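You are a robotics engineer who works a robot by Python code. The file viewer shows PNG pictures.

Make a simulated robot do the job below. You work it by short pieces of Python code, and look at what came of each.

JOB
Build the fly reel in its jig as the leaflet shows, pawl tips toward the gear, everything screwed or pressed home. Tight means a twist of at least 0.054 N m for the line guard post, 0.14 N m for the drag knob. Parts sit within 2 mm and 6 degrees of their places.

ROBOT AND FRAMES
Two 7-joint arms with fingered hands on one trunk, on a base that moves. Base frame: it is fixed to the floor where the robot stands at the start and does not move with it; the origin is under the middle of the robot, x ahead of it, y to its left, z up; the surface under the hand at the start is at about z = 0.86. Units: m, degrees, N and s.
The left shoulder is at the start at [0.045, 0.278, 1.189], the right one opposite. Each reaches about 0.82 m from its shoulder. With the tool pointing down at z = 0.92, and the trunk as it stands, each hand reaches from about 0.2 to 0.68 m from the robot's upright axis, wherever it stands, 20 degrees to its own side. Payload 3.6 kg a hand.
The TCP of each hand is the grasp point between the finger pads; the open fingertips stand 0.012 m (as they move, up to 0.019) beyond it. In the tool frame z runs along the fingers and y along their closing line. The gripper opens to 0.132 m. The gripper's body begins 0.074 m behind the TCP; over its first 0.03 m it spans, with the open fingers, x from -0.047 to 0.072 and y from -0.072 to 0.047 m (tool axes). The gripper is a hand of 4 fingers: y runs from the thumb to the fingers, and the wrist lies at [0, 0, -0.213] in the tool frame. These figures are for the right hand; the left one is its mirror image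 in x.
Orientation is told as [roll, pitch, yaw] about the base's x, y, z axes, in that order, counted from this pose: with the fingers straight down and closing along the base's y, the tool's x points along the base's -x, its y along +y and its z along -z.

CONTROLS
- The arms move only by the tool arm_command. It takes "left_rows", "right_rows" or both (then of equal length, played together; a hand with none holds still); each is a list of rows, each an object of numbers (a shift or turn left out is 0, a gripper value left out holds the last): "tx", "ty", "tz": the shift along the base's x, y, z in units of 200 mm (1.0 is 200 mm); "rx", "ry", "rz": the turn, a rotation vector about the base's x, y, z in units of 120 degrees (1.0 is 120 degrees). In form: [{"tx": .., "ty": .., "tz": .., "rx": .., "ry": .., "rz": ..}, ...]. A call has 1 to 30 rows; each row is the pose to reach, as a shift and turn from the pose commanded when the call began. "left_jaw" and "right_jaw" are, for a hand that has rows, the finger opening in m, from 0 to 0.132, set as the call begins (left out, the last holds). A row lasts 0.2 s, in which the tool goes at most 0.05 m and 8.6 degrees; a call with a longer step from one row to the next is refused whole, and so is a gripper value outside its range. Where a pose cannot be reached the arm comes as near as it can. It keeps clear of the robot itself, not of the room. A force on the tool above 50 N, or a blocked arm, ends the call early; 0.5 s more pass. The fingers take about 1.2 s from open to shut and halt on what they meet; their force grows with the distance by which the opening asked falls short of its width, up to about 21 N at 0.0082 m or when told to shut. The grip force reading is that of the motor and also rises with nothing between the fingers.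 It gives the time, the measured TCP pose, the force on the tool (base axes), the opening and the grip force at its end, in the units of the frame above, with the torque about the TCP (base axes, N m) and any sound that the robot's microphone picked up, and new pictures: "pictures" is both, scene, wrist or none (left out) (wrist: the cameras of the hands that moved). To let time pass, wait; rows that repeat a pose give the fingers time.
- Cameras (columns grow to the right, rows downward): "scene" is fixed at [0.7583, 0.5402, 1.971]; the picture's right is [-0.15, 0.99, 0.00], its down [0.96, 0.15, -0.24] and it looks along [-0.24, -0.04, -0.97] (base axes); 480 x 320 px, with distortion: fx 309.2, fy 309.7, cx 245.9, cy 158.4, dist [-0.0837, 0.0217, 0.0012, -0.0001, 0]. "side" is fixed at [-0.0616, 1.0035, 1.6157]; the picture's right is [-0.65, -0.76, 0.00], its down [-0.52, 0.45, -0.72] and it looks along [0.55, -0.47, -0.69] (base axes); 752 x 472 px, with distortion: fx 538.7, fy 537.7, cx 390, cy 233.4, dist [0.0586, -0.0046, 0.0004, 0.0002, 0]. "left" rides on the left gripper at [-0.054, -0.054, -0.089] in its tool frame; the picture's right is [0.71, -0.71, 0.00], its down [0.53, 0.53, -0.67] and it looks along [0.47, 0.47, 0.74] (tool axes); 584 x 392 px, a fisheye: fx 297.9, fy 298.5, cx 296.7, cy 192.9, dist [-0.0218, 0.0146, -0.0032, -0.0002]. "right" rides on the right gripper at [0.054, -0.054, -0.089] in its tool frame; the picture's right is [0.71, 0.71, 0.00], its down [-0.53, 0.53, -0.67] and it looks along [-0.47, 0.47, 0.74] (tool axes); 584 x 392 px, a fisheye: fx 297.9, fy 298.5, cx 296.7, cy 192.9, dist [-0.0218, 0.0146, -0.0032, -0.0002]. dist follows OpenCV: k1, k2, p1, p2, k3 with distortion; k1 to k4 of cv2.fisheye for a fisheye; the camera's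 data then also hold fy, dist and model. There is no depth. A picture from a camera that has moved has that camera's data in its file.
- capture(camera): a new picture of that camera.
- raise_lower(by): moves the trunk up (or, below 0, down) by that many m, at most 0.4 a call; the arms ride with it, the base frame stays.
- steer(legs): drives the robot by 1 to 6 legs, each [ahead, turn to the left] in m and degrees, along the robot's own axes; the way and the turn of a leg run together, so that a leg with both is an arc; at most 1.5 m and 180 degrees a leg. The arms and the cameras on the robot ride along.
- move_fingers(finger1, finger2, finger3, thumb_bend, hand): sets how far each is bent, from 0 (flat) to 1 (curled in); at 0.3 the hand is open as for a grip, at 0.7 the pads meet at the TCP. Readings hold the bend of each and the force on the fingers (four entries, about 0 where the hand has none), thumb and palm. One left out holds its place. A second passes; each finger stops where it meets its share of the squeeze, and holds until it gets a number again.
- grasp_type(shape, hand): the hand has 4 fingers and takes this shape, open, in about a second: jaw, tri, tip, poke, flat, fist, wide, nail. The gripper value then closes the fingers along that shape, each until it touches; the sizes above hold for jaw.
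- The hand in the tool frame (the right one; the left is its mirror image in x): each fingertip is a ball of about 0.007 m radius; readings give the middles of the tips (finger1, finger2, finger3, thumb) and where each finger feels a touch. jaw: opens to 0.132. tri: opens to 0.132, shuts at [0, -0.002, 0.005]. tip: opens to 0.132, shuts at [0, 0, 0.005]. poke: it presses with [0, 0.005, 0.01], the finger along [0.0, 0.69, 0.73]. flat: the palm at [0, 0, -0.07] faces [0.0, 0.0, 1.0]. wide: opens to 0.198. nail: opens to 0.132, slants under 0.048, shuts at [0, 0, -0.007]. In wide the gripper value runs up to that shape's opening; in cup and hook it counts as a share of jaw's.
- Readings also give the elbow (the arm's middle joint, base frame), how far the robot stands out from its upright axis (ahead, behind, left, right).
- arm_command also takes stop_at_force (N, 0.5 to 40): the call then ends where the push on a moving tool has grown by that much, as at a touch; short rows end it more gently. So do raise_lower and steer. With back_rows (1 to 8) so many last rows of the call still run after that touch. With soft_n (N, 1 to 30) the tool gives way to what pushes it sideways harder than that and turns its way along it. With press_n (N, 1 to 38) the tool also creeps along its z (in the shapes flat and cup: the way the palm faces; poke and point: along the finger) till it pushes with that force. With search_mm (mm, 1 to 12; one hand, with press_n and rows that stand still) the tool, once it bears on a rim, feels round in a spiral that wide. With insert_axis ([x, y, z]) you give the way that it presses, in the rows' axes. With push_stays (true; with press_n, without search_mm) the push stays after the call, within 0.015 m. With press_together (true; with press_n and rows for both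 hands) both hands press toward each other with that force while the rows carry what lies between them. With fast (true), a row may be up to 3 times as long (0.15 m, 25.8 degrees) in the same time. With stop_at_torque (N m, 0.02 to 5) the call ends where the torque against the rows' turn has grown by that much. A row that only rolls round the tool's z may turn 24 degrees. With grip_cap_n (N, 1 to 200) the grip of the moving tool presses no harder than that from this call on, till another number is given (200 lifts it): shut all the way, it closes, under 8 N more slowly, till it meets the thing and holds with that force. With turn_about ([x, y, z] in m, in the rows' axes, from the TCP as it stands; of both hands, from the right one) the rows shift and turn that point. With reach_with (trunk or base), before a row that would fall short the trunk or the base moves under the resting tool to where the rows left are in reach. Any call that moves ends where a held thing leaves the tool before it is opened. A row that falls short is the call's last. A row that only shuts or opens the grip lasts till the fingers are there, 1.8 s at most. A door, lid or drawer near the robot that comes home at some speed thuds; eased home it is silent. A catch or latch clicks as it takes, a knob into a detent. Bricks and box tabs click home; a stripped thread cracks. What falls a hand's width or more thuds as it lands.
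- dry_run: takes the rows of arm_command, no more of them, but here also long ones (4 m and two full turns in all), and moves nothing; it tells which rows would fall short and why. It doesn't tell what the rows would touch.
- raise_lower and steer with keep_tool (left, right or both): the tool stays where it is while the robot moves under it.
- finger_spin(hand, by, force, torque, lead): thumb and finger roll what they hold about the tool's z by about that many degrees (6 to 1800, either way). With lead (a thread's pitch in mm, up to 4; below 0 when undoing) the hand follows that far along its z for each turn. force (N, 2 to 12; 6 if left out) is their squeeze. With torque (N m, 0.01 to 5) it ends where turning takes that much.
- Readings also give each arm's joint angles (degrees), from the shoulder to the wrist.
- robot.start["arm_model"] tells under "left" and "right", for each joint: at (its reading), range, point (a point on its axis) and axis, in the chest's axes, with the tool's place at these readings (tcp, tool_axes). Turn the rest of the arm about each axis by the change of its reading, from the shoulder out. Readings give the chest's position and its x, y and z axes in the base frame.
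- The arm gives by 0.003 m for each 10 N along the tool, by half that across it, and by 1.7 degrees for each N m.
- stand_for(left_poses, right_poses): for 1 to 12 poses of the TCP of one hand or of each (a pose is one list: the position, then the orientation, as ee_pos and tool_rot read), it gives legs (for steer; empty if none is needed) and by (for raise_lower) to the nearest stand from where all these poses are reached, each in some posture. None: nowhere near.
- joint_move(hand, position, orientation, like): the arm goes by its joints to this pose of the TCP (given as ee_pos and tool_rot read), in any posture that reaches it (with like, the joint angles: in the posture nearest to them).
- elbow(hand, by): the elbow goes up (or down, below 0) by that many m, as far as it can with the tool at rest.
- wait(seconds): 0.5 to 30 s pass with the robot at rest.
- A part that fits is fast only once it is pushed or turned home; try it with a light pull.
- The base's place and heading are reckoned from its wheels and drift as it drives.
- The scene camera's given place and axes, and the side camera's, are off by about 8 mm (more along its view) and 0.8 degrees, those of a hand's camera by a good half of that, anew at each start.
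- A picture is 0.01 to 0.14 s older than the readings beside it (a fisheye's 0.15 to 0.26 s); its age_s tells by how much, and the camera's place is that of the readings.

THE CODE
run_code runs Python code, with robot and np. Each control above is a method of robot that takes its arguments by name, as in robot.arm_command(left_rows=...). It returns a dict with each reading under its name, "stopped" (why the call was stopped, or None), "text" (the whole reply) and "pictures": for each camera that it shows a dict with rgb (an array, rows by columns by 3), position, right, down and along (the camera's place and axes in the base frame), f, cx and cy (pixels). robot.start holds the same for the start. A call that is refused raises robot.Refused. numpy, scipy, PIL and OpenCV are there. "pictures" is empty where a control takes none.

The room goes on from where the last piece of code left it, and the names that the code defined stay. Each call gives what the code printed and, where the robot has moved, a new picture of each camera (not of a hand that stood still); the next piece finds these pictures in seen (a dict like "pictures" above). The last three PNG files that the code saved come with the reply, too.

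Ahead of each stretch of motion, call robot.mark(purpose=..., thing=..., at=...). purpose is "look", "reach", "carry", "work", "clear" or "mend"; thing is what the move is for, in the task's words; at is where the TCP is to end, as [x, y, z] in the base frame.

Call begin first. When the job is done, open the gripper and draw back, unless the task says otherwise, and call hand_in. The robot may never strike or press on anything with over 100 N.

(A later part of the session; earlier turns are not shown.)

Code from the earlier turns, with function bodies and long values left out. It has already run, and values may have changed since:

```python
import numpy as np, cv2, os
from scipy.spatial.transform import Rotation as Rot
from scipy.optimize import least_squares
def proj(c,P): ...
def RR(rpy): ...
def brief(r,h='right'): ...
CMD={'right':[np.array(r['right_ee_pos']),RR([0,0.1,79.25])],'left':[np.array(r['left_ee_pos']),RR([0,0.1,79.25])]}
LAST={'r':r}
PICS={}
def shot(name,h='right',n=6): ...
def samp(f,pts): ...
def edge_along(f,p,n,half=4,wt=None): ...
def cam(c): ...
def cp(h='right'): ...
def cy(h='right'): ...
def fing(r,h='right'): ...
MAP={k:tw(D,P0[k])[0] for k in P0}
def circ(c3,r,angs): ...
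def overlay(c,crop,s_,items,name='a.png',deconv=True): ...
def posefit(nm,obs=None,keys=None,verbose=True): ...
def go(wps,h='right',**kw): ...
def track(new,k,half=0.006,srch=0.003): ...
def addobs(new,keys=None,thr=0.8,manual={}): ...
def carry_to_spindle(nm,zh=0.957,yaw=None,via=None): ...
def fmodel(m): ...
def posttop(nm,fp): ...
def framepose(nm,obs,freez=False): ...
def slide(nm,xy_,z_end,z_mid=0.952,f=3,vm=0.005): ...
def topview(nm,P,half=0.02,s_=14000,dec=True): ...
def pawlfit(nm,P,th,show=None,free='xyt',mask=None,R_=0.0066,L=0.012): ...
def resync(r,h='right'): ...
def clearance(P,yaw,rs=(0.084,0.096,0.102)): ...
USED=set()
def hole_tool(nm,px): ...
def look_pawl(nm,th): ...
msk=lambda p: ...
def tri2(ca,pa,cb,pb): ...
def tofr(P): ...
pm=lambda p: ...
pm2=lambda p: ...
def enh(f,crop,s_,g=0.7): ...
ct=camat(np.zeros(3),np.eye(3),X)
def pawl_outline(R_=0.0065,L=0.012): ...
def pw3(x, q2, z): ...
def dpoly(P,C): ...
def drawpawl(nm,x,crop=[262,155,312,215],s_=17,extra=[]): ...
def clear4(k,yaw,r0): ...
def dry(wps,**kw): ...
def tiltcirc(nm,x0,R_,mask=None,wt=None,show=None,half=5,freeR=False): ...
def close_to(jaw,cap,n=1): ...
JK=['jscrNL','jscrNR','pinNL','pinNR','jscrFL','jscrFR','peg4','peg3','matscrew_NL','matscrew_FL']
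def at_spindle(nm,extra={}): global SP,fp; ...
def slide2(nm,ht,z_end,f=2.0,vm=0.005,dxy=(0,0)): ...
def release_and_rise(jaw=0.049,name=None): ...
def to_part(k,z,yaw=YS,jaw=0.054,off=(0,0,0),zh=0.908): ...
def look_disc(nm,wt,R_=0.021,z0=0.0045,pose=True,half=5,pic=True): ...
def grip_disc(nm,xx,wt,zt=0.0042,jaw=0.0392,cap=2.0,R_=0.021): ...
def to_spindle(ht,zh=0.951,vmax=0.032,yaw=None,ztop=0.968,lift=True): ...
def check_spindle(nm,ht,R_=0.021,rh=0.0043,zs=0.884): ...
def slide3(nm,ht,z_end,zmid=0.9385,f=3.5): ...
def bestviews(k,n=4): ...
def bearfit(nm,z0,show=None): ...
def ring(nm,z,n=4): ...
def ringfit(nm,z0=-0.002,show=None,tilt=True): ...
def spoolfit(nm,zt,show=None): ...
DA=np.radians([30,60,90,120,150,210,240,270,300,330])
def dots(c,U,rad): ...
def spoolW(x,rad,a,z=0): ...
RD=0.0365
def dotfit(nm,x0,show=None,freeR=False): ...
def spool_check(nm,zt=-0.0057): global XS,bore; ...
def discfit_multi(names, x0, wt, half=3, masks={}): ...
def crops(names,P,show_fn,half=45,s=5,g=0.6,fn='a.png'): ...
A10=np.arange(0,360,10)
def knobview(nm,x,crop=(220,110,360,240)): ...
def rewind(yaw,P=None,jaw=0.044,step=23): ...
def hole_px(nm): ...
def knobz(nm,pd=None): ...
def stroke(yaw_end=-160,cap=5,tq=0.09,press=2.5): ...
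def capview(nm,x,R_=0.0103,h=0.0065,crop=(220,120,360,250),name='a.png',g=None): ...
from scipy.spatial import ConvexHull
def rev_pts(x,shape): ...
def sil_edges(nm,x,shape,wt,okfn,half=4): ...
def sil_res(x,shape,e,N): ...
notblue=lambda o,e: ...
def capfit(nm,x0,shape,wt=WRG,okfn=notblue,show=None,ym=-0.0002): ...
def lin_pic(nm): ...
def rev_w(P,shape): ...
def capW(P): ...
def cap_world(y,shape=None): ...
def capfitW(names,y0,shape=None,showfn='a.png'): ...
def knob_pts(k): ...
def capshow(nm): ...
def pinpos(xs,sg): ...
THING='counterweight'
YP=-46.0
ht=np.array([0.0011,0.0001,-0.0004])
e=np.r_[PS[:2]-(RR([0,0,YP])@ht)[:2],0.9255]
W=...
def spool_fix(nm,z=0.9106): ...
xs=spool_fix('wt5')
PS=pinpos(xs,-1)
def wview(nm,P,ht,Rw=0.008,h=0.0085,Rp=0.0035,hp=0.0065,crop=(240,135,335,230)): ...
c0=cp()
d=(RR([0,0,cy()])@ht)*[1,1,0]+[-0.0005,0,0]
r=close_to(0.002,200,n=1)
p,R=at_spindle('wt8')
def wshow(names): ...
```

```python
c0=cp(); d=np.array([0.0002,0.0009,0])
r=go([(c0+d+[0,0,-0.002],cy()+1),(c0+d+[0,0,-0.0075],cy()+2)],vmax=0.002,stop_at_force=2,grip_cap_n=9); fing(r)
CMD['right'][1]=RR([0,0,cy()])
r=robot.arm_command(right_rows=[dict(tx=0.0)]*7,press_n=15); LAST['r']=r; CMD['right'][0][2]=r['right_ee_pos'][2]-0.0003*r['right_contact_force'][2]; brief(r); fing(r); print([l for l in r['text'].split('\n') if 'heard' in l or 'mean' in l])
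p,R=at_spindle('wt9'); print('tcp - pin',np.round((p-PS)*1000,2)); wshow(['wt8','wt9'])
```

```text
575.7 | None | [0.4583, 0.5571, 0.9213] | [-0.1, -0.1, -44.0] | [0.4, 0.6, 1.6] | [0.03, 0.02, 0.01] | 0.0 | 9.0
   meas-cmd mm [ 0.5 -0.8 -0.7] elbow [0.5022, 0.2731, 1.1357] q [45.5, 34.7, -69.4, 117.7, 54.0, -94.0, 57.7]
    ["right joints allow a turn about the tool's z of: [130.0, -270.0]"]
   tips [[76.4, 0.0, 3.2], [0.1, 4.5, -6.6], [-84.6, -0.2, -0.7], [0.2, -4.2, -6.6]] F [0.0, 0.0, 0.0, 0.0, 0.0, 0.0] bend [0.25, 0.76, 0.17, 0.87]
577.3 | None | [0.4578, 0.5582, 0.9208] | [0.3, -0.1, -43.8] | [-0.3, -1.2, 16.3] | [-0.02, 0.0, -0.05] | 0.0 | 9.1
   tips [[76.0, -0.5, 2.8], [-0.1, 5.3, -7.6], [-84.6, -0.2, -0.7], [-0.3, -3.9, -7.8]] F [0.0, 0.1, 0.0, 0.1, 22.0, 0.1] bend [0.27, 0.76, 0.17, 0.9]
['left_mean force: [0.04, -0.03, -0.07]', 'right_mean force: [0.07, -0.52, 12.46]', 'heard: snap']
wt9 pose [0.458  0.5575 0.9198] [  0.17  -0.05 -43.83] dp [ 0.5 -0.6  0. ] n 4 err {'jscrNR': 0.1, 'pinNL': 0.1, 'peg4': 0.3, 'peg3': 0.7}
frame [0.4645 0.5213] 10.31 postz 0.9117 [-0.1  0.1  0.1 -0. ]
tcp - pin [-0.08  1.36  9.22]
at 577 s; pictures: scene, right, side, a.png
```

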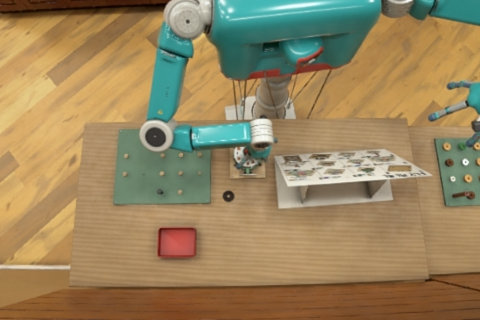

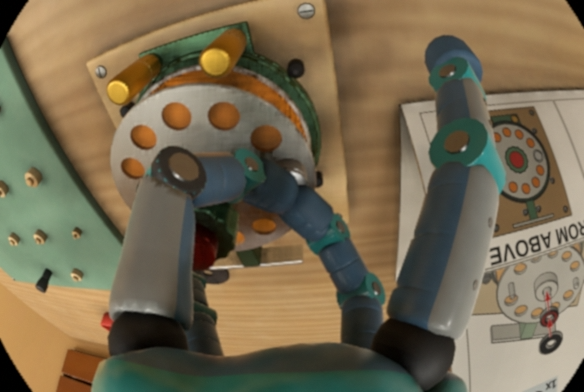

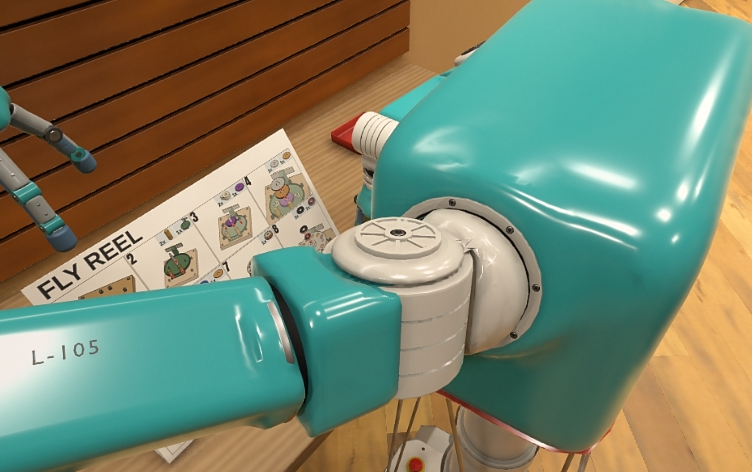

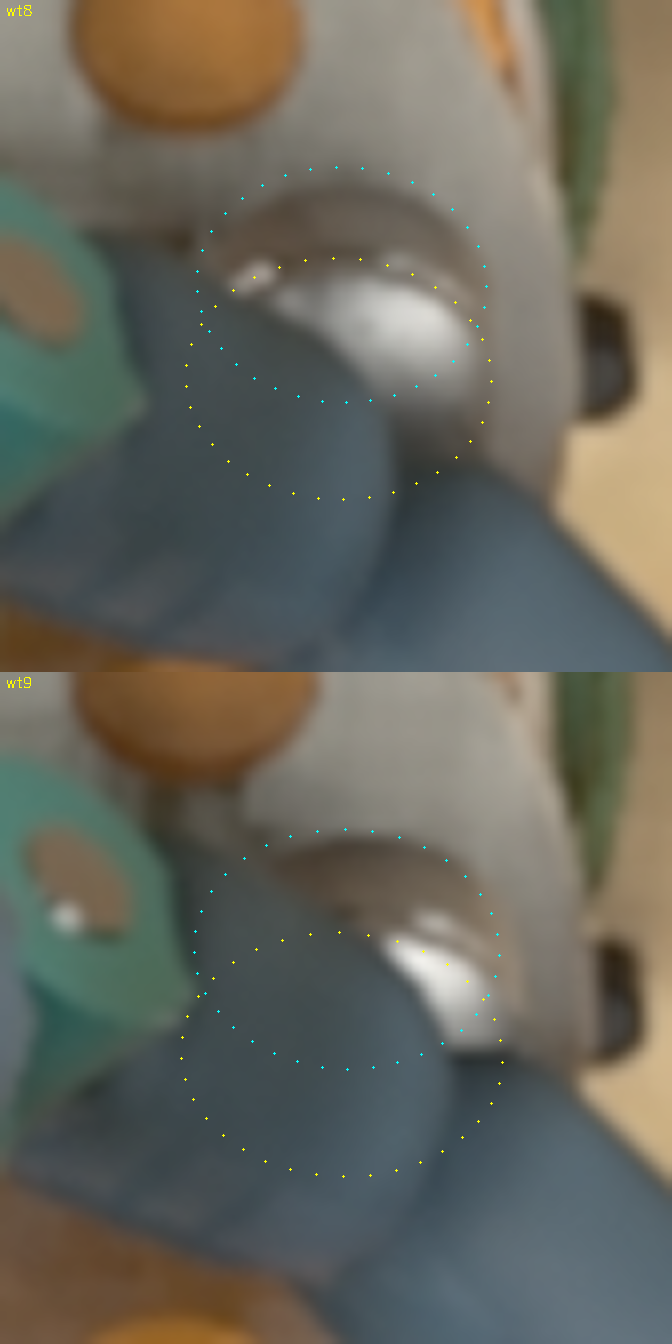

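```python
p0=cp(); y0=cy(); print(p0,y0)
robot.mark(purpose='clear',thing='counterweight',at=[float(p0[0]),float(p0[1]),0.968])
r=go([(p0+[0,0,0.012],y0)],vmax=0.008,quiet=True,grip_cap_n=200)
r=go([(np.r_[p0[:2],0.955],y0),(np.r_[p0[:2]+[0.002,-0.008],0.968],y0-1),([0.466,0.522,0.974],-48)],jaw=0.030,vmax=0.018,hold=2); fing(r)
p,R=at_spindle('wt10'); xs=spool_fix('wt10'); PT=pinpos(xs,1); PS=pinpos(xs,-1); print(PT,PS)
c=cam('wt10'); A20=np.arange(0,360,20)
overlay(c,np.array([170,10,410,250]),4,[(proj(c,circ(PT,0.002,A20)),proj(c,circ(PT+[0,0,0.013],0.002,A20))),(proj(c,circ(PS,0.008,A20)),proj(c,circ(PS+[0,0,0.0085],0.008,A20)))]);
H_=MAP['handle'][:2]; prof=[(0.0055,0),(0.0055,0.010),(0.008,0.024),(0.0065,0.029)]
crops(['sg1','sg4','beB1','beB4'],np.r_[H_,0.884],lambda:[(circ(np.r_[H_,0.870+h],r_,A10),(0,255,255)) for r_,h in prof],half=42,s=6,g=0.5,fn='c.png')
```

```text
[0.4578 0.5579 0.9159] -44.0
579.9 | None | [0.4667, 0.5225, 0.9715] | [-0.3, 0.2, -47.6] | [0.4, 0.6, -0.3] | [0.0, 0.0, -0.03] | 0.0297 | 0.1
   meas-cmd mm [ 0.7  0.5 -2.5] elbow [0.5105, 0.2366, 1.1588] q [46.0, 42.3, -62.7, 126.9, 60.9, -98.4, 61.4]
    ["right joints allow a turn about the tool's z of: [120.0, -250.0]"]
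   tips [[95.7, 0.1, -8.6], [-0.4, 22.0, -6.0], [-96.6, -0.2, -9.7], [-0.4, -21.8, -6.8]] F [0.1, 0.1, 0.0, 0.0, 0.0, 0.1] bend [0.05, 0.66, 0.05, 0.54]
wt10 pose [0.4658 0.5219 0.9721] [ -0.23   0.21 -47.67] dp [-0.3 -0.3 -0.6] n 5 err {'jscrNR': 0.2, 'pinNL': 0.5, 'pinNR': 0.5, 'jscrFL': 0.2, 'matscrew_FL': 0.1}
frame [0.4641 0.5217] 10.26 postz 0.9117 [ 0.2 -0.1 -0.2  0. ]
 spool [0.4655 0.5213 0.9097] tilt [-0.2   0.25] pin dir -79.0 n 7 res 0.03
  level spool [0.4652 0.5213] -79.0 rms 0.3
[0.4721 0.4855 0.9106] [0.4582 0.5571 0.9106]
at 580 s; pictures: scene, right, side, a.png, c.png
```

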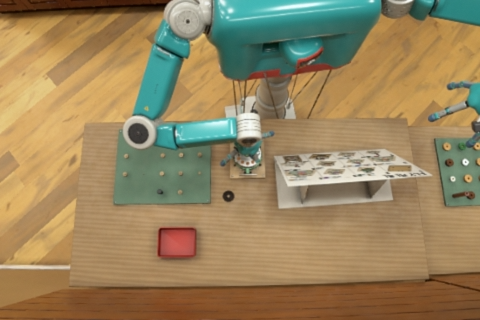

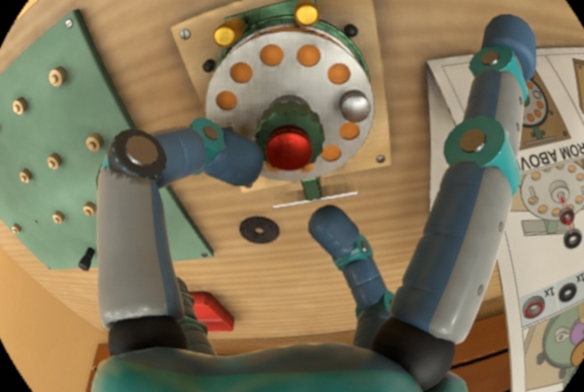

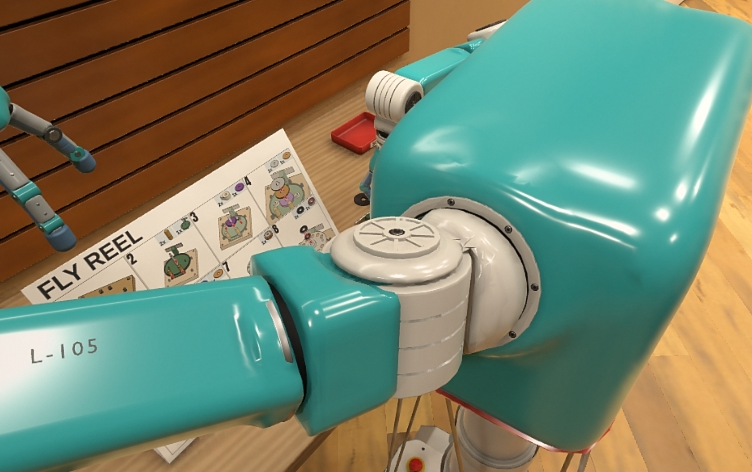

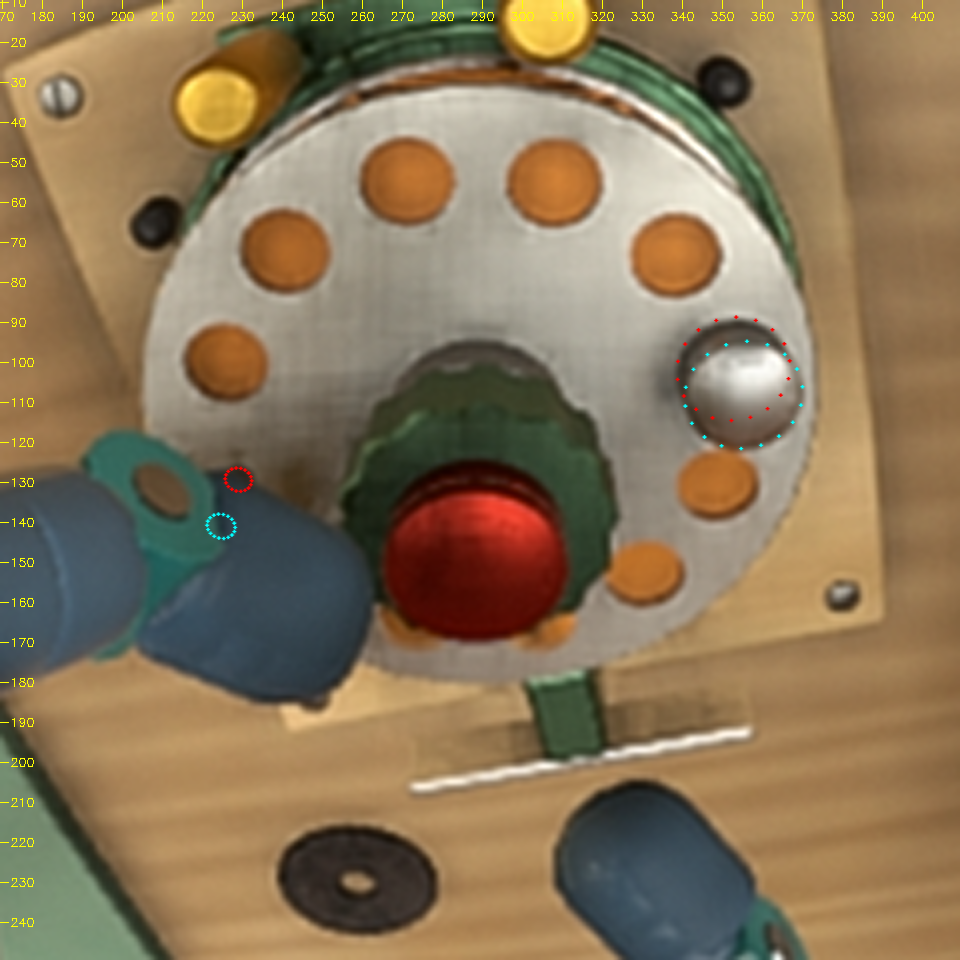

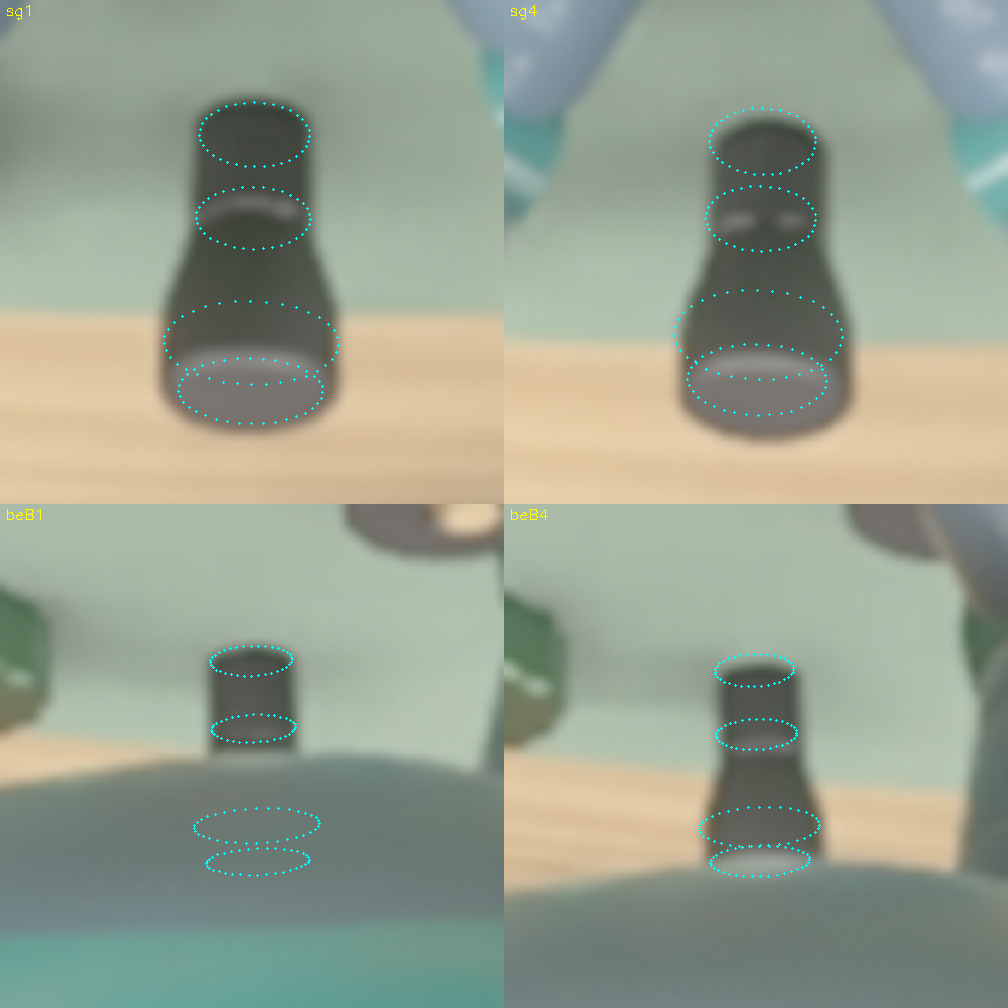

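```python
THING='handle'; YH=-56.0
P=np.r_[MAP['handle'][:2]+[-0.0003,0.0],0.8885]
robot.mark(purpose='reach',thing=THING,at=[float(v) for v in P])
p0=cp(); u=(P-p0)*[1,1,0]; L=np.linalg.norm(u); u/=L
go([(np.r_[(p0+u*0.05)[:2],0.974],-49),(np.r_[(p0+u*L*0.5)[:2],0.96],-52),(np.r_[(P-u*0.035)[:2],0.93],-55),(np.r_[P[:2],0.914],YH)],quiet=True)
r=go([(P,YH)],vmax=0.007,hold=2); fing(r)
q=shot('hd1',n=6); posefit('hd1')
HP=[(0.0056,0),(0.0056,0.012),(0.008,0.023),(0.008,0.0275),(0.0067,0.029)]
def handle_pts(x):
    "x: bottom centre in the tool frame, tilt about the grip's height"
    a=np.radians(np.arange(0,360,5)); P=np.vstack([np.c_[r_*np.cos(a),r_*np.sin(a),-h+0*a] for r_,h in HP]); return x[:3]+P@Rot.from_rotvec([x[3],x[4],0]).as_matrix().T
def hview(nm,x,extra=[],crop=(235,115,345,240)):
    Q=handle_pts(x).reshape(len(HP),-1,3)[:,::3]; overlay(cam(nm),np.array(crop),8,[(proj(ct,Q[0]),proj(ct,Q[4]),proj(ct,Q[3]))]+extra)
p,R=PICS['hd1']['pose']; xh=np.r_[R.T@(np.r_[MAP['handle'][:2],0.870]-p),0,0]; print(xh*1000); hview('hd1',xh)
```

```text
583.8 | None | [0.649, 0.2393, 0.886] | [-0.5, 0.2, -55.8] | [0.3, 0.0, 0.5] | [-0.01, -0.04, 0.02] | 0.0297 | 0.0
   meas-cmd mm [ 0.5 -1.7 -2.5] elbow [0.4383, 0.0865, 1.2247] q [29.3, 73.1, -53.9, 91.7, 75.3, -66.1, 8.1]
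    ["right joints allow a turn about the tool's z of: [170.0, -180.0]"]
   tips [[95.7, 0.1, -8.6], [-0.4, 22.0, -6.0], [-96.6, -0.2, -9.7], [-0.4, -21.8, -6.8]] F [0.1, 0.1, 0.1, 0.1, 0.0, 0.0] bend [0.05, 0.66, 0.05, 0.54]
hd1 pose [0.6487 0.2394 0.8861] [ -0.35   0.16 -55.8 ] dp [0. 0. 0.] n 0 err {}
[ 1.2164  1.0715 16.1267  0.      0.    ]
at 584 s; pictures: scene, right, side, a.png
```

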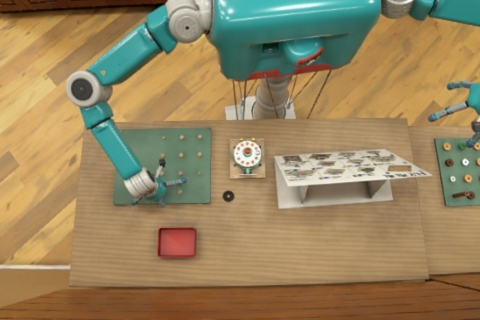

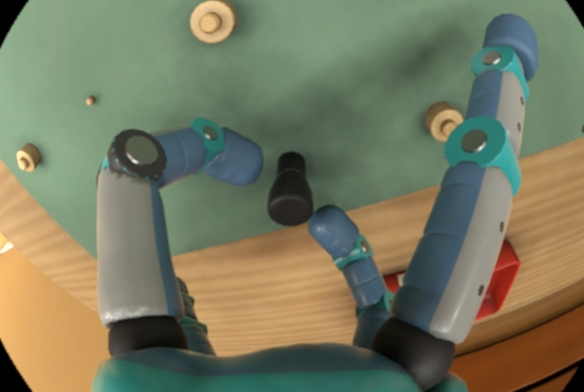

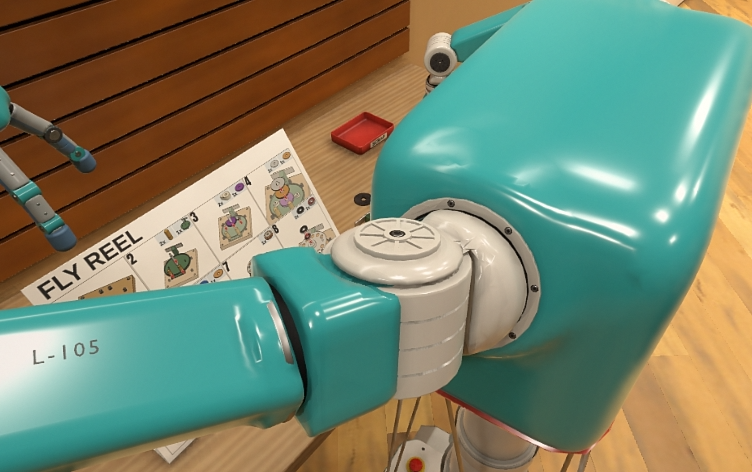

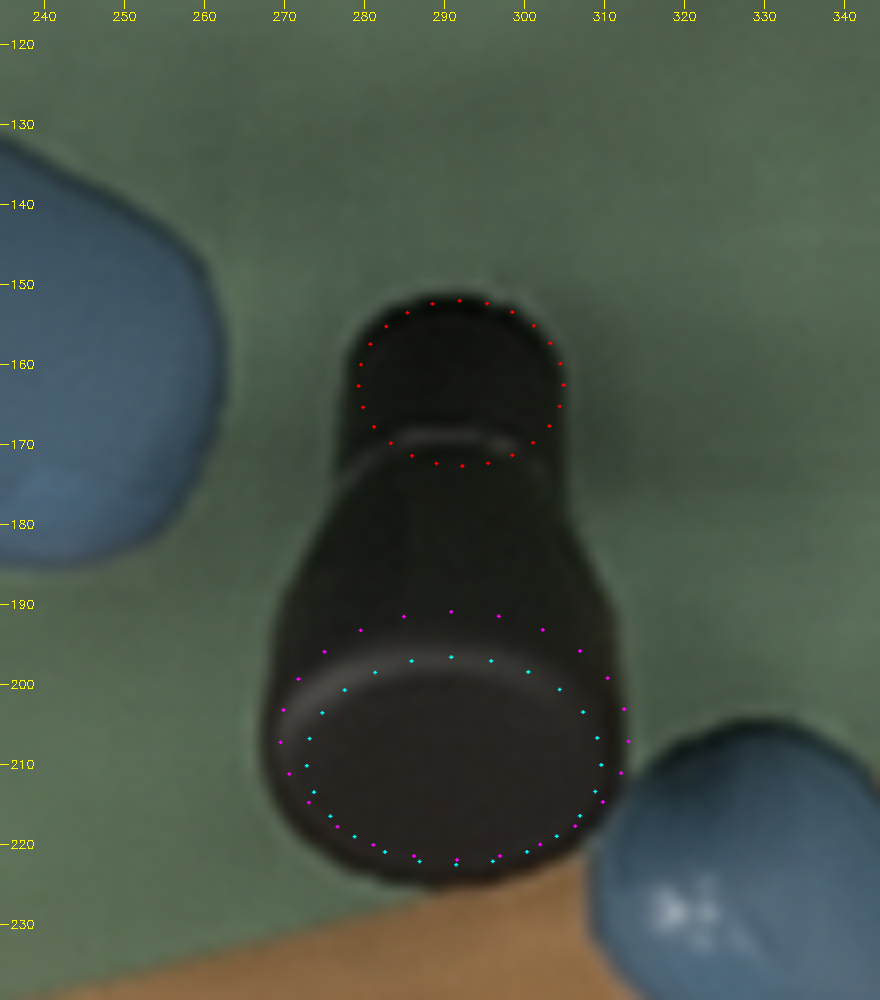

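```python
def h_model(x,sh):
    Rb,Rh,H=sh; a=np.radians(np.arange(0,360,4)); Rm_=Rot.from_rotvec([x[3],x[4],0]).as_matrix().T
    mk=lambda pr:x[:3]+np.vstack([np.c_[r_*np.cos(a),r_*np.sin(a),-h+0*a] for r_,h in pr])@Rm_
    return mk([(Rb-0.0005,0),(Rb,0.0005),(Rb,0.010)]),mk([(Rh,H-0.007),(Rh,H-0.0015),(Rh-0.0005,H-0.0005),(Rh-0.0015,H)])
NB=np.radians(np.arange(182,359,8)); NB=np.c_[np.cos(NB),np.sin(NB)]; NT=np.radians(np.arange(0,181,6)); NT=np.c_[np.cos(NT),np.sin(NT)]
def h_edges(nm,x,sh,half,okfn):
    f=PICS[nm]['f32']; fl=(255*(f.clip(0,255)/255)**1.5).astype(np.float32); out=[]
    for Q,N in zip(h_model(x,sh),(NB,NT)):
        u=proj(ct,Q); pp=u[np.argmax(u@N.T,axis=0)]; e=np.array([edge_along(fl,q_,n_,half,np.array([1,1,1.]))[0] for q_,n_ in zip(pp,N)]); ok=okfn(samp(f,e+3*N),samp(f,e-2*N)); out.append((e[ok],N[ok]))
    return out
def h_res(x,sh,D): return np.concatenate([(proj(ct,Q)@N.T).max(0)-(e*N).sum(1) for Q,(e,N) in zip(h_model(x,sh),D)])
hok=lambda o,i:(o[:,2]<o[:,1]*1.05)&(o.sum(1)>i.sum(1)+25)
HS=np.array([0.006,0.0084,0.030]); xh=np.array([0.001,0.0008,0.016,0,0])
for it in range(3):
    D=h_edges('hd1',xh,HS,3,hok); o=least_squares(lambda y:h_res(np.r_[y[:2],0.016,0,0],y[2:],D),np.r_[xh[:2],HS],x_scale=0.001,loss='soft_l1',f_scale=0.3); xh[:2]=o.x[:2]; HS=o.x[2:]
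print(np.round(o.x*1000,2),np.median(abs(o.fun)))
def hfit(nm,x0,free_tilt=True,ym=None,show=None,zs=0.001):
    x=np.array(x0,float); z0=x[2]
    for it in range(3):
        D=h_edges(nm,x,HS,4 if it==0 else 2,hok)
        def f(y):
            g=(y[:3]+Rot.from_rotvec([y[3],y[4],0]).as_matrix()@[0,0,-0.024])
            return np.r_[h_res(y,HS,D)/0.25,y[3:]/(0.05 if free_tilt else 0.0005),(y[2]-z0)/zs,[0 if ym is None else (g[1]-ym)/0.0003]]
        o=least_squares(f,x,x_scale=[0.001]*3+[0.03]*2,loss='soft_l1'); x=o.x
    print(nm,'bottom',np.round(x[:3]*1000,2),'tilt',np.round(np.degrees(x[3:]),1),'res',round(float(np.median(abs(o.fun)))*0.25,2),[len(e) for e,N in D])
    if show is not None:
        for Q,(e,N) in zip(h_model(x,HS),D): u=proj(ct,Q); show.append((e,u[ConvexHull(u).vertices]))
    return x
d=RR([0,0,cy()])@np.r_[xh[:2]*0.75,-0.0012]
r=go([(cp()+d,cy())],vmax=0.003,hold=1)
q=shot('hd2',n=6); show=[]; xh=hfit('hd2',[0,0,r['right_ee_pos'][2]-0.870,0,0],free_tilt=False,show=show,zs=0.0005); overlay(cam('hd2'),np.array([235,125,345,240]),8,show);
```

```text
[ 1.29  0.34  5.99  8.33 30.6 ] 0.06650952256029541
584.7 | None | [0.6491, 0.2411, 0.8879] | [-0.4, 0.1, -55.7] | [0.6, 0.0, -0.5] | [0.0, 0.04, -0.01] | 0.0297 | 0.0
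   meas-cmd mm [ 1.  -0.8 -1.8] elbow [0.439, 0.0829, 1.2283] q [29.4, 73.2, -53.8, 92.1, 75.2, -66.4, 8.5]
    ["right joints allow a turn about the tool's z of: [260.0, -180.0]"]
hd2 bottom [-0.27  0.52 17.4 ] tilt [-0.  0.] res 0.08 [23, 31]
at 585 s; pictures: scene, side, a.png
```

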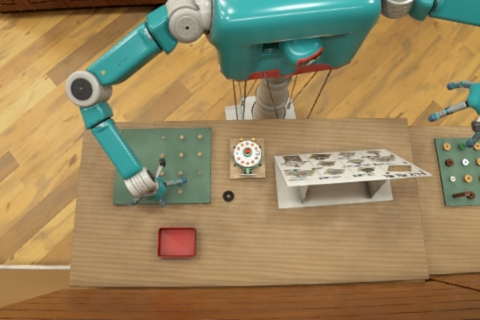

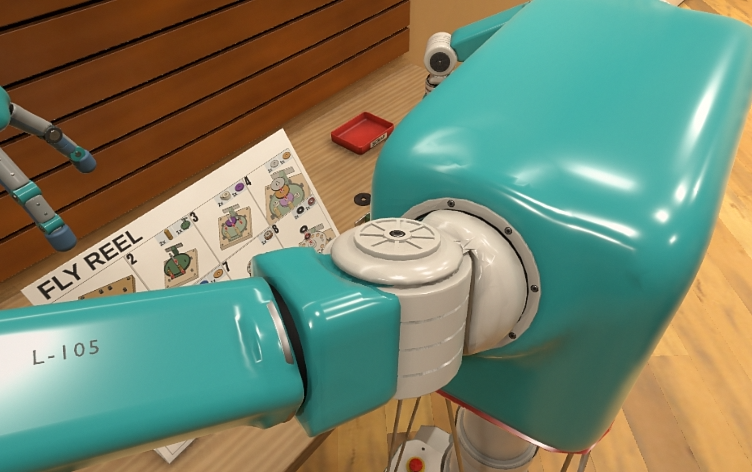

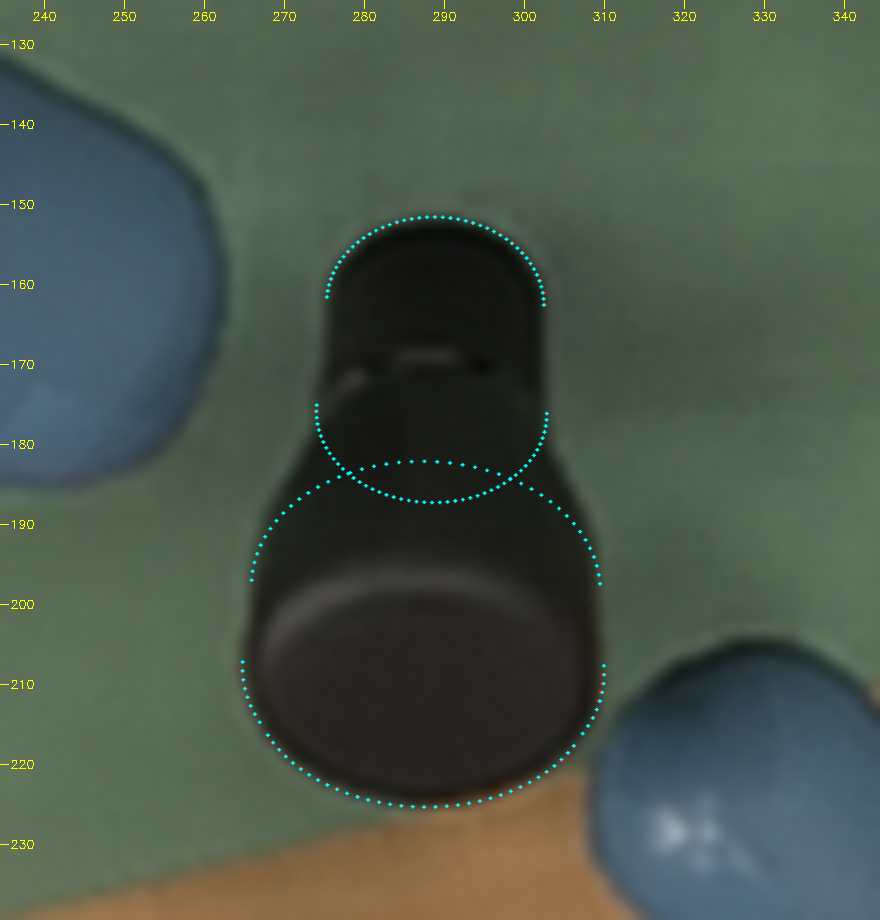

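```python
r=close_to(0.0,5,n=2)
q=shot('hd3',n=6); xh=hfit('hd3',[0,0,0.0174,0,0],zs=0.0005)
if min(r['right_finger forces'][1],r['right_finger forces'][4])>1.5 and np.abs(xh[3:]).max()<0.07:
    robot.mark(purpose='carry',thing=THING,at=[float(PT[0]),float(PT[1]),0.931])
    r=go([(cp()+[0,0,0.018],cy())],vmax=0.006,hold=1); fing(r)
q=shot('hd4',n=6); show=[]; xh=hfit('hd4',xh,show=show,zs=0.0005); overlay(cam('hd4'),np.array([235,125,345,240]),8,show);
```

```text
586.4 | None | [0.6491, 0.2413, 0.8878] | [-0.4, 0.2, -55.7] | [0.2, -0.6, -0.3] | [-0.01, -0.03, 0.0] | 0.0119 | 5.3
   tips [[84.4, 0.3, 0.3], [0.1, 12.1, -6.2], [-84.0, -0.3, 0.1], [-0.1, -13.4, -7.0]] F [0.0, 5.0, 0.0, 0.0, 4.9, 0.0] bend [0.18, 0.72, 0.18, 0.6]
   touch [None, [-0.3, 7.5, -5.3], None, [0.5, -8.9, -6.8]]
hd3 bottom [-0.09 -0.5  17.37] tilt [0.4 0.6] res 0.04 [21, 19]
587.8 | None | [0.6468, 0.2411, 0.907] | [-0.4, 0.2, -55.7] | [0.0, -0.2, 0.2] | [0.04, -0.01, -0.02] | 0.0119 | 5.2
   meas-cmd mm [-1.3 -0.8 -0.7] elbow [0.4395, 0.0801, 1.2365] q [29.9, 75.2, -52.8, 94.3, 76.6, -67.8, 9.0]
    ["right joints allow a turn about the tool's z of: [260.0, -180.0]"]
   tips [[81.7, 0.4, 1.4], [0.1, 12.1, -6.2], [-78.0, -0.4, 2.0], [-0.1, -13.4, -7.0]] F [0.0, 5.0, 0.0, 0.0, 4.9, 0.0] bend [0.19, 0.72, 0.25, 0.6]
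hd4 bottom [-0.08 -0.47 17.33] tilt [-0.1  0.3] res 0.07 [21, 19]
at 588 s; pictures: scene, right, side, a.png
```

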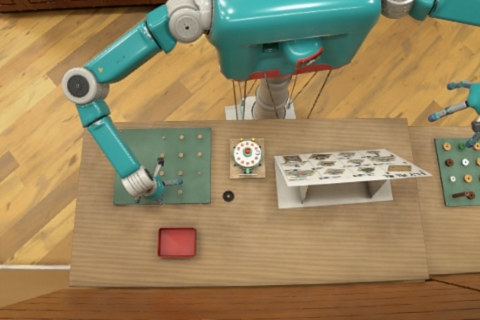

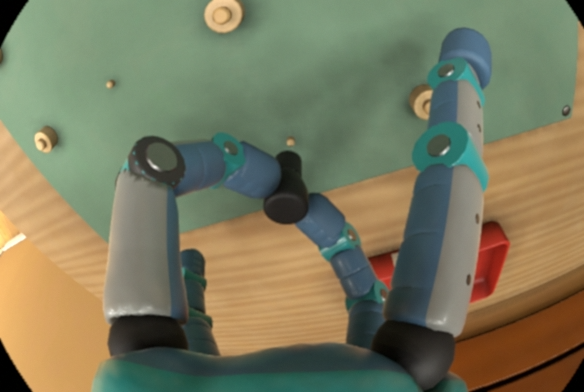

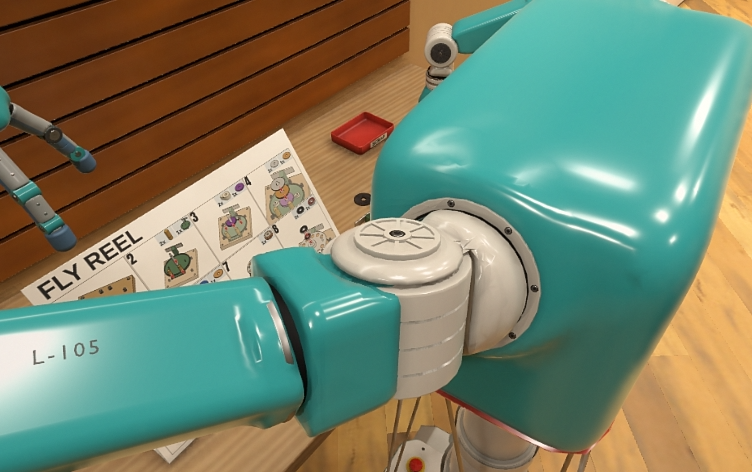

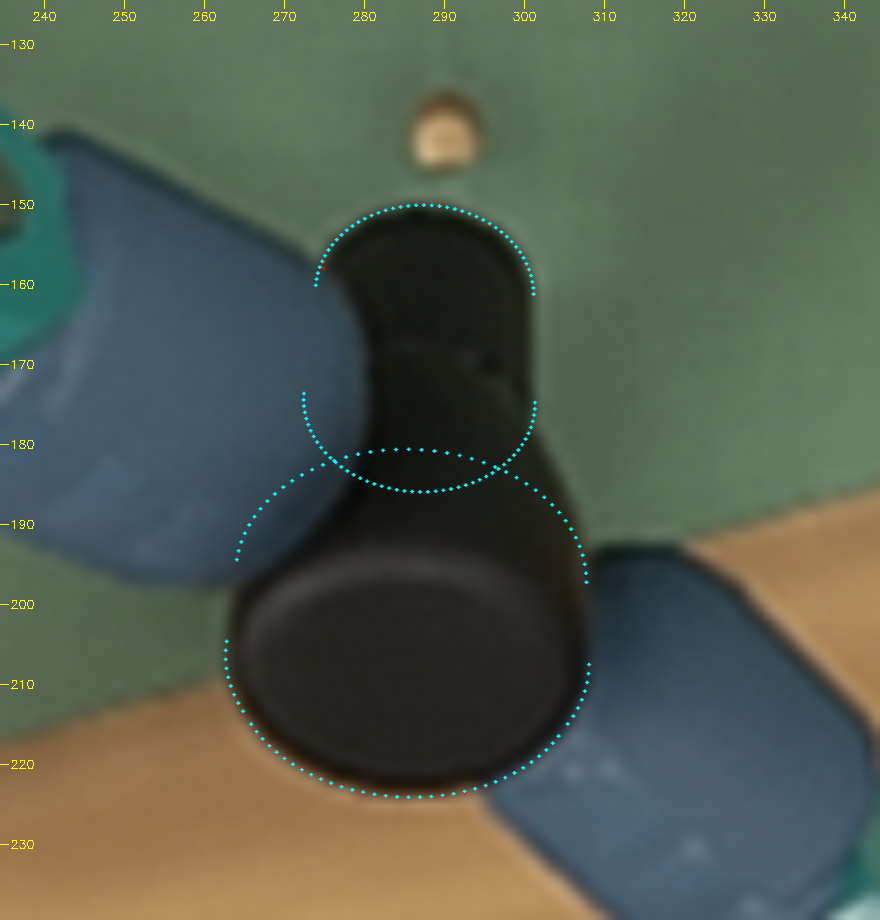

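```python
USED.add('handle'); ht=xh[:3].copy()
e=np.r_[PT[:2]-(RR([0,0,YH])@ht)[:2],0.9515]
p0=cp(); u=(e-p0)*[1,1,0]; L=np.linalg.norm(u); u/=L
go([(np.r_[(p0+u*0.02)[:2],0.93],YH),(np.r_[(p0+u*L*0.45)[:2],0.968],YH),(np.r_[(e-u*0.07)[:2],0.975],YH),(np.r_[(e-u*0.01)[:2],0.973],YH),(np.r_[e[:2],0.965],YH)],vmax=0.028,quiet=True)
r=go([(e,YH)],vmax=0.006,hold=2); fing(r)
p,R=at_spindle('hd5'); show=[]; xh=hfit('hd5',xh,show=show,zs=0.0003,ym=-0.0006)
try: xs=spool_fix('hd5'); print(pinpos(xs,1))
except Exception as ex: print(ex)
print('handle - pin',np.round((p+R@xh[:3]-PT)*1000,2),'actual-cmd',np.round((p-cp())*1000,2))
c=cam('hd5'); show.append((proj(c,circ(PT,0.002,A20)),proj(c,circ(PT+[0,0,0.013],0.002,A20))))
overlay(c,np.array([240,105,340,230]),8,show);
```

```text
592.1 | None | [0.4727, 0.4843, 0.9502] | [-0.4, 0.2, -55.7] | [-0.2, 0.2, 0.3] | [0.02, 0.03, 0.02] | 0.0119 | 5.2
   meas-cmd mm [ 0.2 -1.5 -1.3] elbow [0.4935, 0.1964, 1.1568] q [40.4, 48.5, -61.9, 128.4, 58.1, -94.8, 64.3]
    ["right joints allow a turn about the tool's z of: [120.0, -280.0]"]
   tips [[81.7, 0.4, 1.4], [0.1, 12.1, -6.2], [-78.0, -0.4, 2.0], [-0.1, -13.4, -7.0]] F [0.1, 4.8, 0.0, 0.1, 4.9, 0.0] bend [0.19, 0.72, 0.25, 0.6]
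hd5 pose [0.4719 0.4842 0.9492] [ -0.38   0.12 -55.7 ] dp [-0.5 -0.7 -1.3] n 4 err {'jscrNR': 0.3, 'pinNL': 0.2, 'pinNR': 0.4, 'matscrew_FL': 0.1}
hd5 bottom [ 0.1  -0.57 17.34] tilt [0.1 0.4] res 0.09 [22, 19]
 spool [0.4653 0.5214 0.91  ] tilt [-0.2 -0.4] pin dir -79.3 n 7 res 0.09
  level spool [0.4651 0.5213] -79.2 rms 0.52
[0.4719 0.4854 0.9106]
handle - pin [-0.84 -1.54 21.29] actual-cmd [-0.54 -1.59 -2.27]
at 592 s; pictures: scene, right, side, a.png
```

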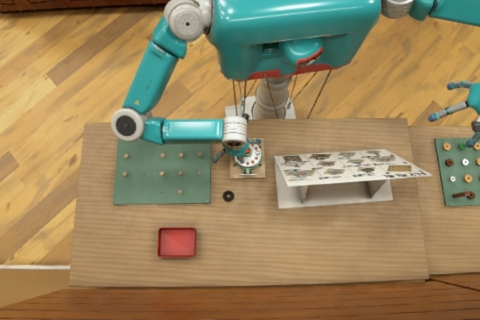

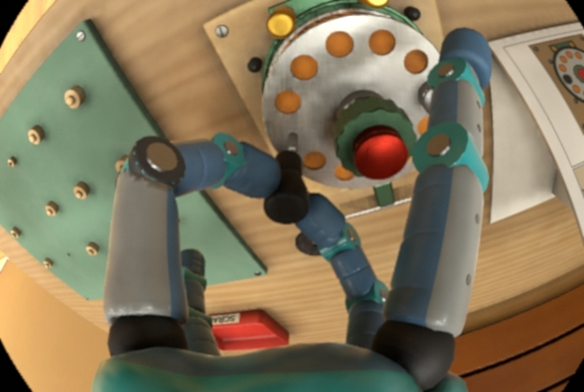

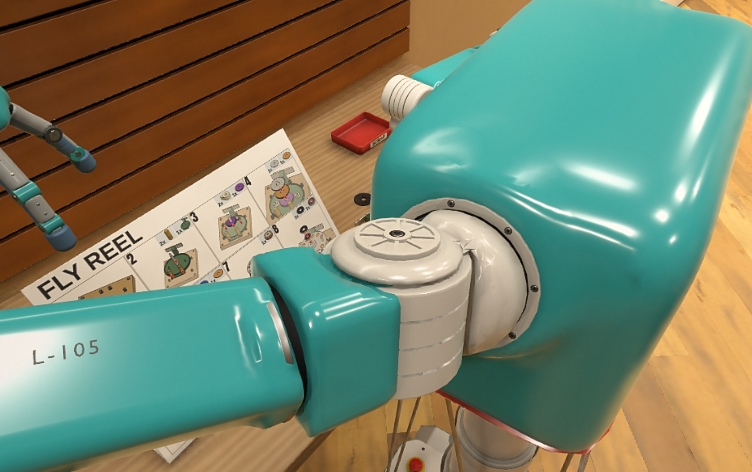

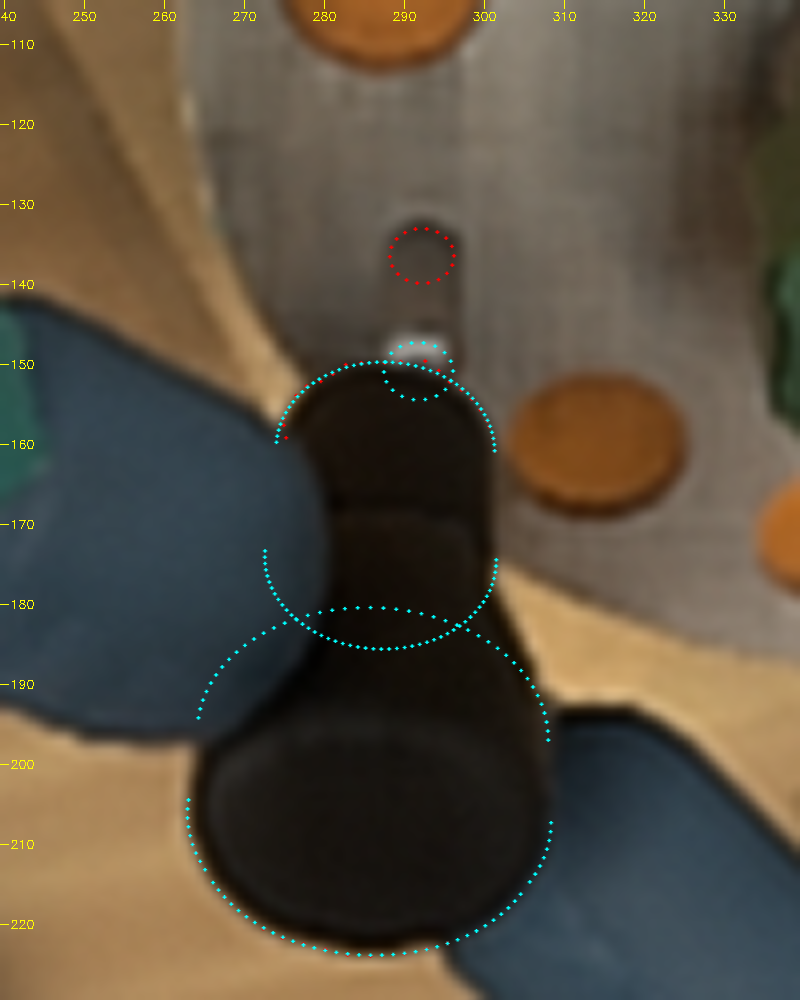

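```python
PT=np.array([0.4720,0.4855,0.9106]); ht=np.array([0.0,-0.0005,0.01735])
d=np.r_[PT[:2],0.9265]-(p+R@ht); d[:2]*=0.85; print(d*1000); c0=cp()
r=go([(c0+d*[1,1,0.4],cy()),(c0+d,cy())],vmax=0.003,hold=2)
p,R=at_spindle('hd6'); show=[]; xh=hfit('hd6',xh,show=show,zs=0.0003,ym=-0.0006)
print('handle - pin',np.round((p+R@ht-PT)*1000,2),'actual-cmd',np.round((p-cp())*1000,2))
c=cam('hd6'); show.append((proj(c,circ(PT,0.0025,A20)),proj(c,circ(PT+[0,0,0.013],0.002,A20))))
overlay(c,np.array([240,105,340,230]),8,show);
```

```text
[ 0.5162  1.3633 -5.3832]
593.4 | None | [0.4729, 0.4871, 0.9434] | [-0.4, 0.2, -55.7] | [0.4, 0.2, 1.1] | [0.01, -0.02, 0.02] | 0.0119 | 4.5
   meas-cmd mm [-0.1 -0.1 -2.7] elbow [0.494, 0.1975, 1.1531] q [40.2, 48.0, -62.4, 127.6, 57.4, -94.4, 64.1]
    ["right joints allow a turn about the tool's z of: [120.0, -280.0]"]
hd6 pose [0.4722 0.4862 0.9445] [ -0.36   0.1  -55.69] dp [-0.3 -0.5 -0.3] n 4 err {'jscrNR': 0.3, 'pinNL': 0.2, 'pinNR': 0.5, 'matscrew_FL': 0.1}
hd6 bottom [ 0.03 -0.53 17.32] tilt [-0.1  0.2] res 0.06 [21, 19]
handle - pin [-0.31  0.36 16.54] actual-cmd [-0.76 -0.98 -1.63]
at 593 s; pictures: scene, right, side, a.png
```

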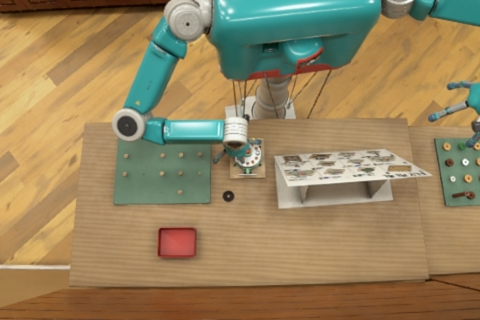

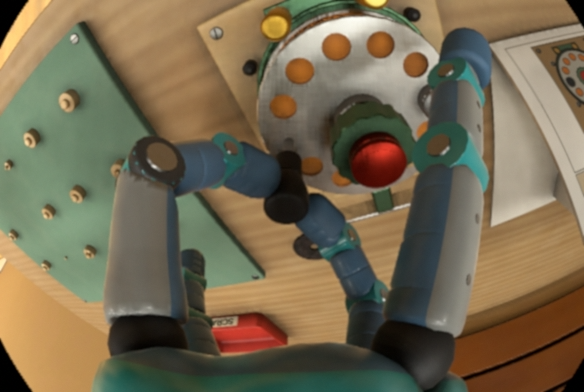

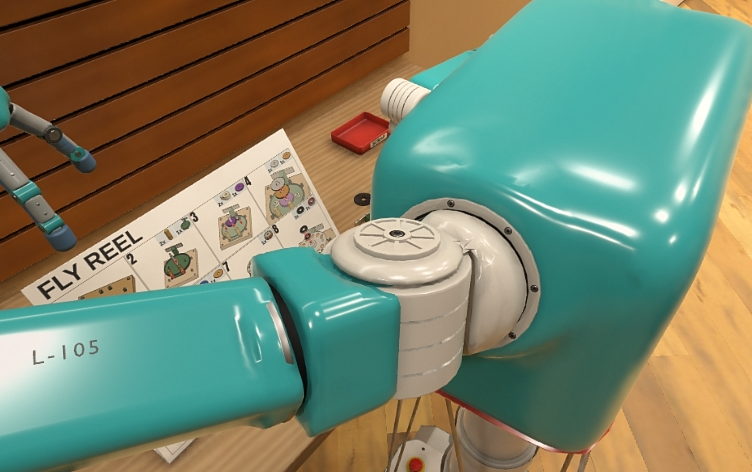

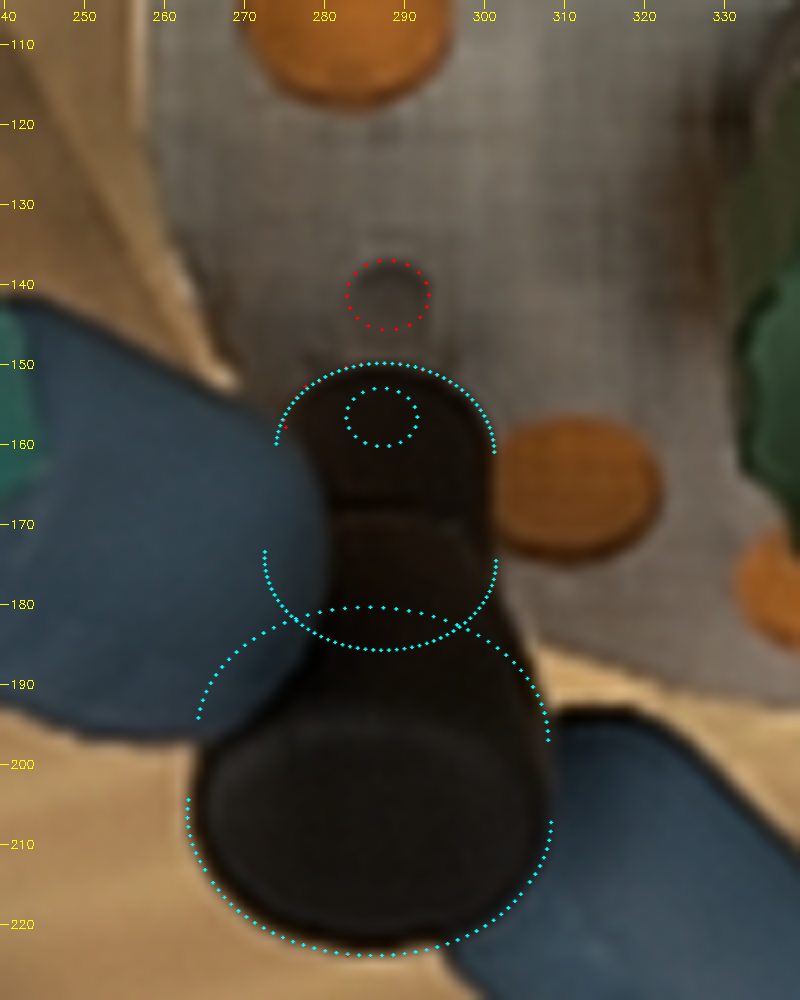

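```python
c0=cp(); d=np.array([0.0,-0.0003,0])
r=go([(c0+d+[0,0,-0.001],cy()),(c0+d+[0,0,-0.0158],cy())],vmax=0.0016,stop_at_force=2.2); fing(r)
p,R=at_spindle('hd7'); show=[]; xh=hfit('hd7',xh,show=show,zs=0.001,ym=-0.0006)
print('handle - pin',np.round((p+R@xh[:3]-PT)*1000,2),'actual-cmd',np.round((p-cp())*1000,2))
c=cam('hd7'); show.append((proj(c,circ(PT,0.006,A20)),))
overlay(c,np.array([240,115,340,240]),8,show);
```

```text
596.0 | None | [0.4721, 0.4858, 0.9296] | [-0.4, 0.2, -55.7] | [-0.1, 0.2, 2.2] | [0.03, 0.02, 0.01] | 0.0119 | 5.0
   meas-cmd mm [-0.9 -1.1 -0.7] elbow [0.4868, 0.1967, 1.149] q [39.0, 47.5, -63.6, 125.8, 55.3, -92.7, 62.9]
    ["right joints allow a turn about the tool's z of: [130.0, -290.0]"]
   tips [[81.7, 0.4, 1.4], [0.1, 12.1, -6.2], [-78.0, -0.4, 2.0], [-0.1, -13.4, -7.0]] F [0.0, 5.1, 0.0, 0.0, 5.2, 0.0] bend [0.19, 0.72, 0.25, 0.6]
hd7 pose [0.4721 0.4855 0.9297] [ -0.33   0.09 -55.69] dp [-0.7 -0.4 -0.4] n 4 err {'jscrNR': 0.1, 'pinNL': 0.2, 'pinNR': 0.3, 'matscrew_FL': 0.2}
hd7 bottom [ 1.06 -0.4  17.09] tilt [-0.3  2.4] res 0.08 [22, 19]
handle - pin [-0.88  0.6   2.01] actual-cmd [-0.83 -1.38 -0.62]
at 596 s; pictures: scene, right, side, a.png
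```

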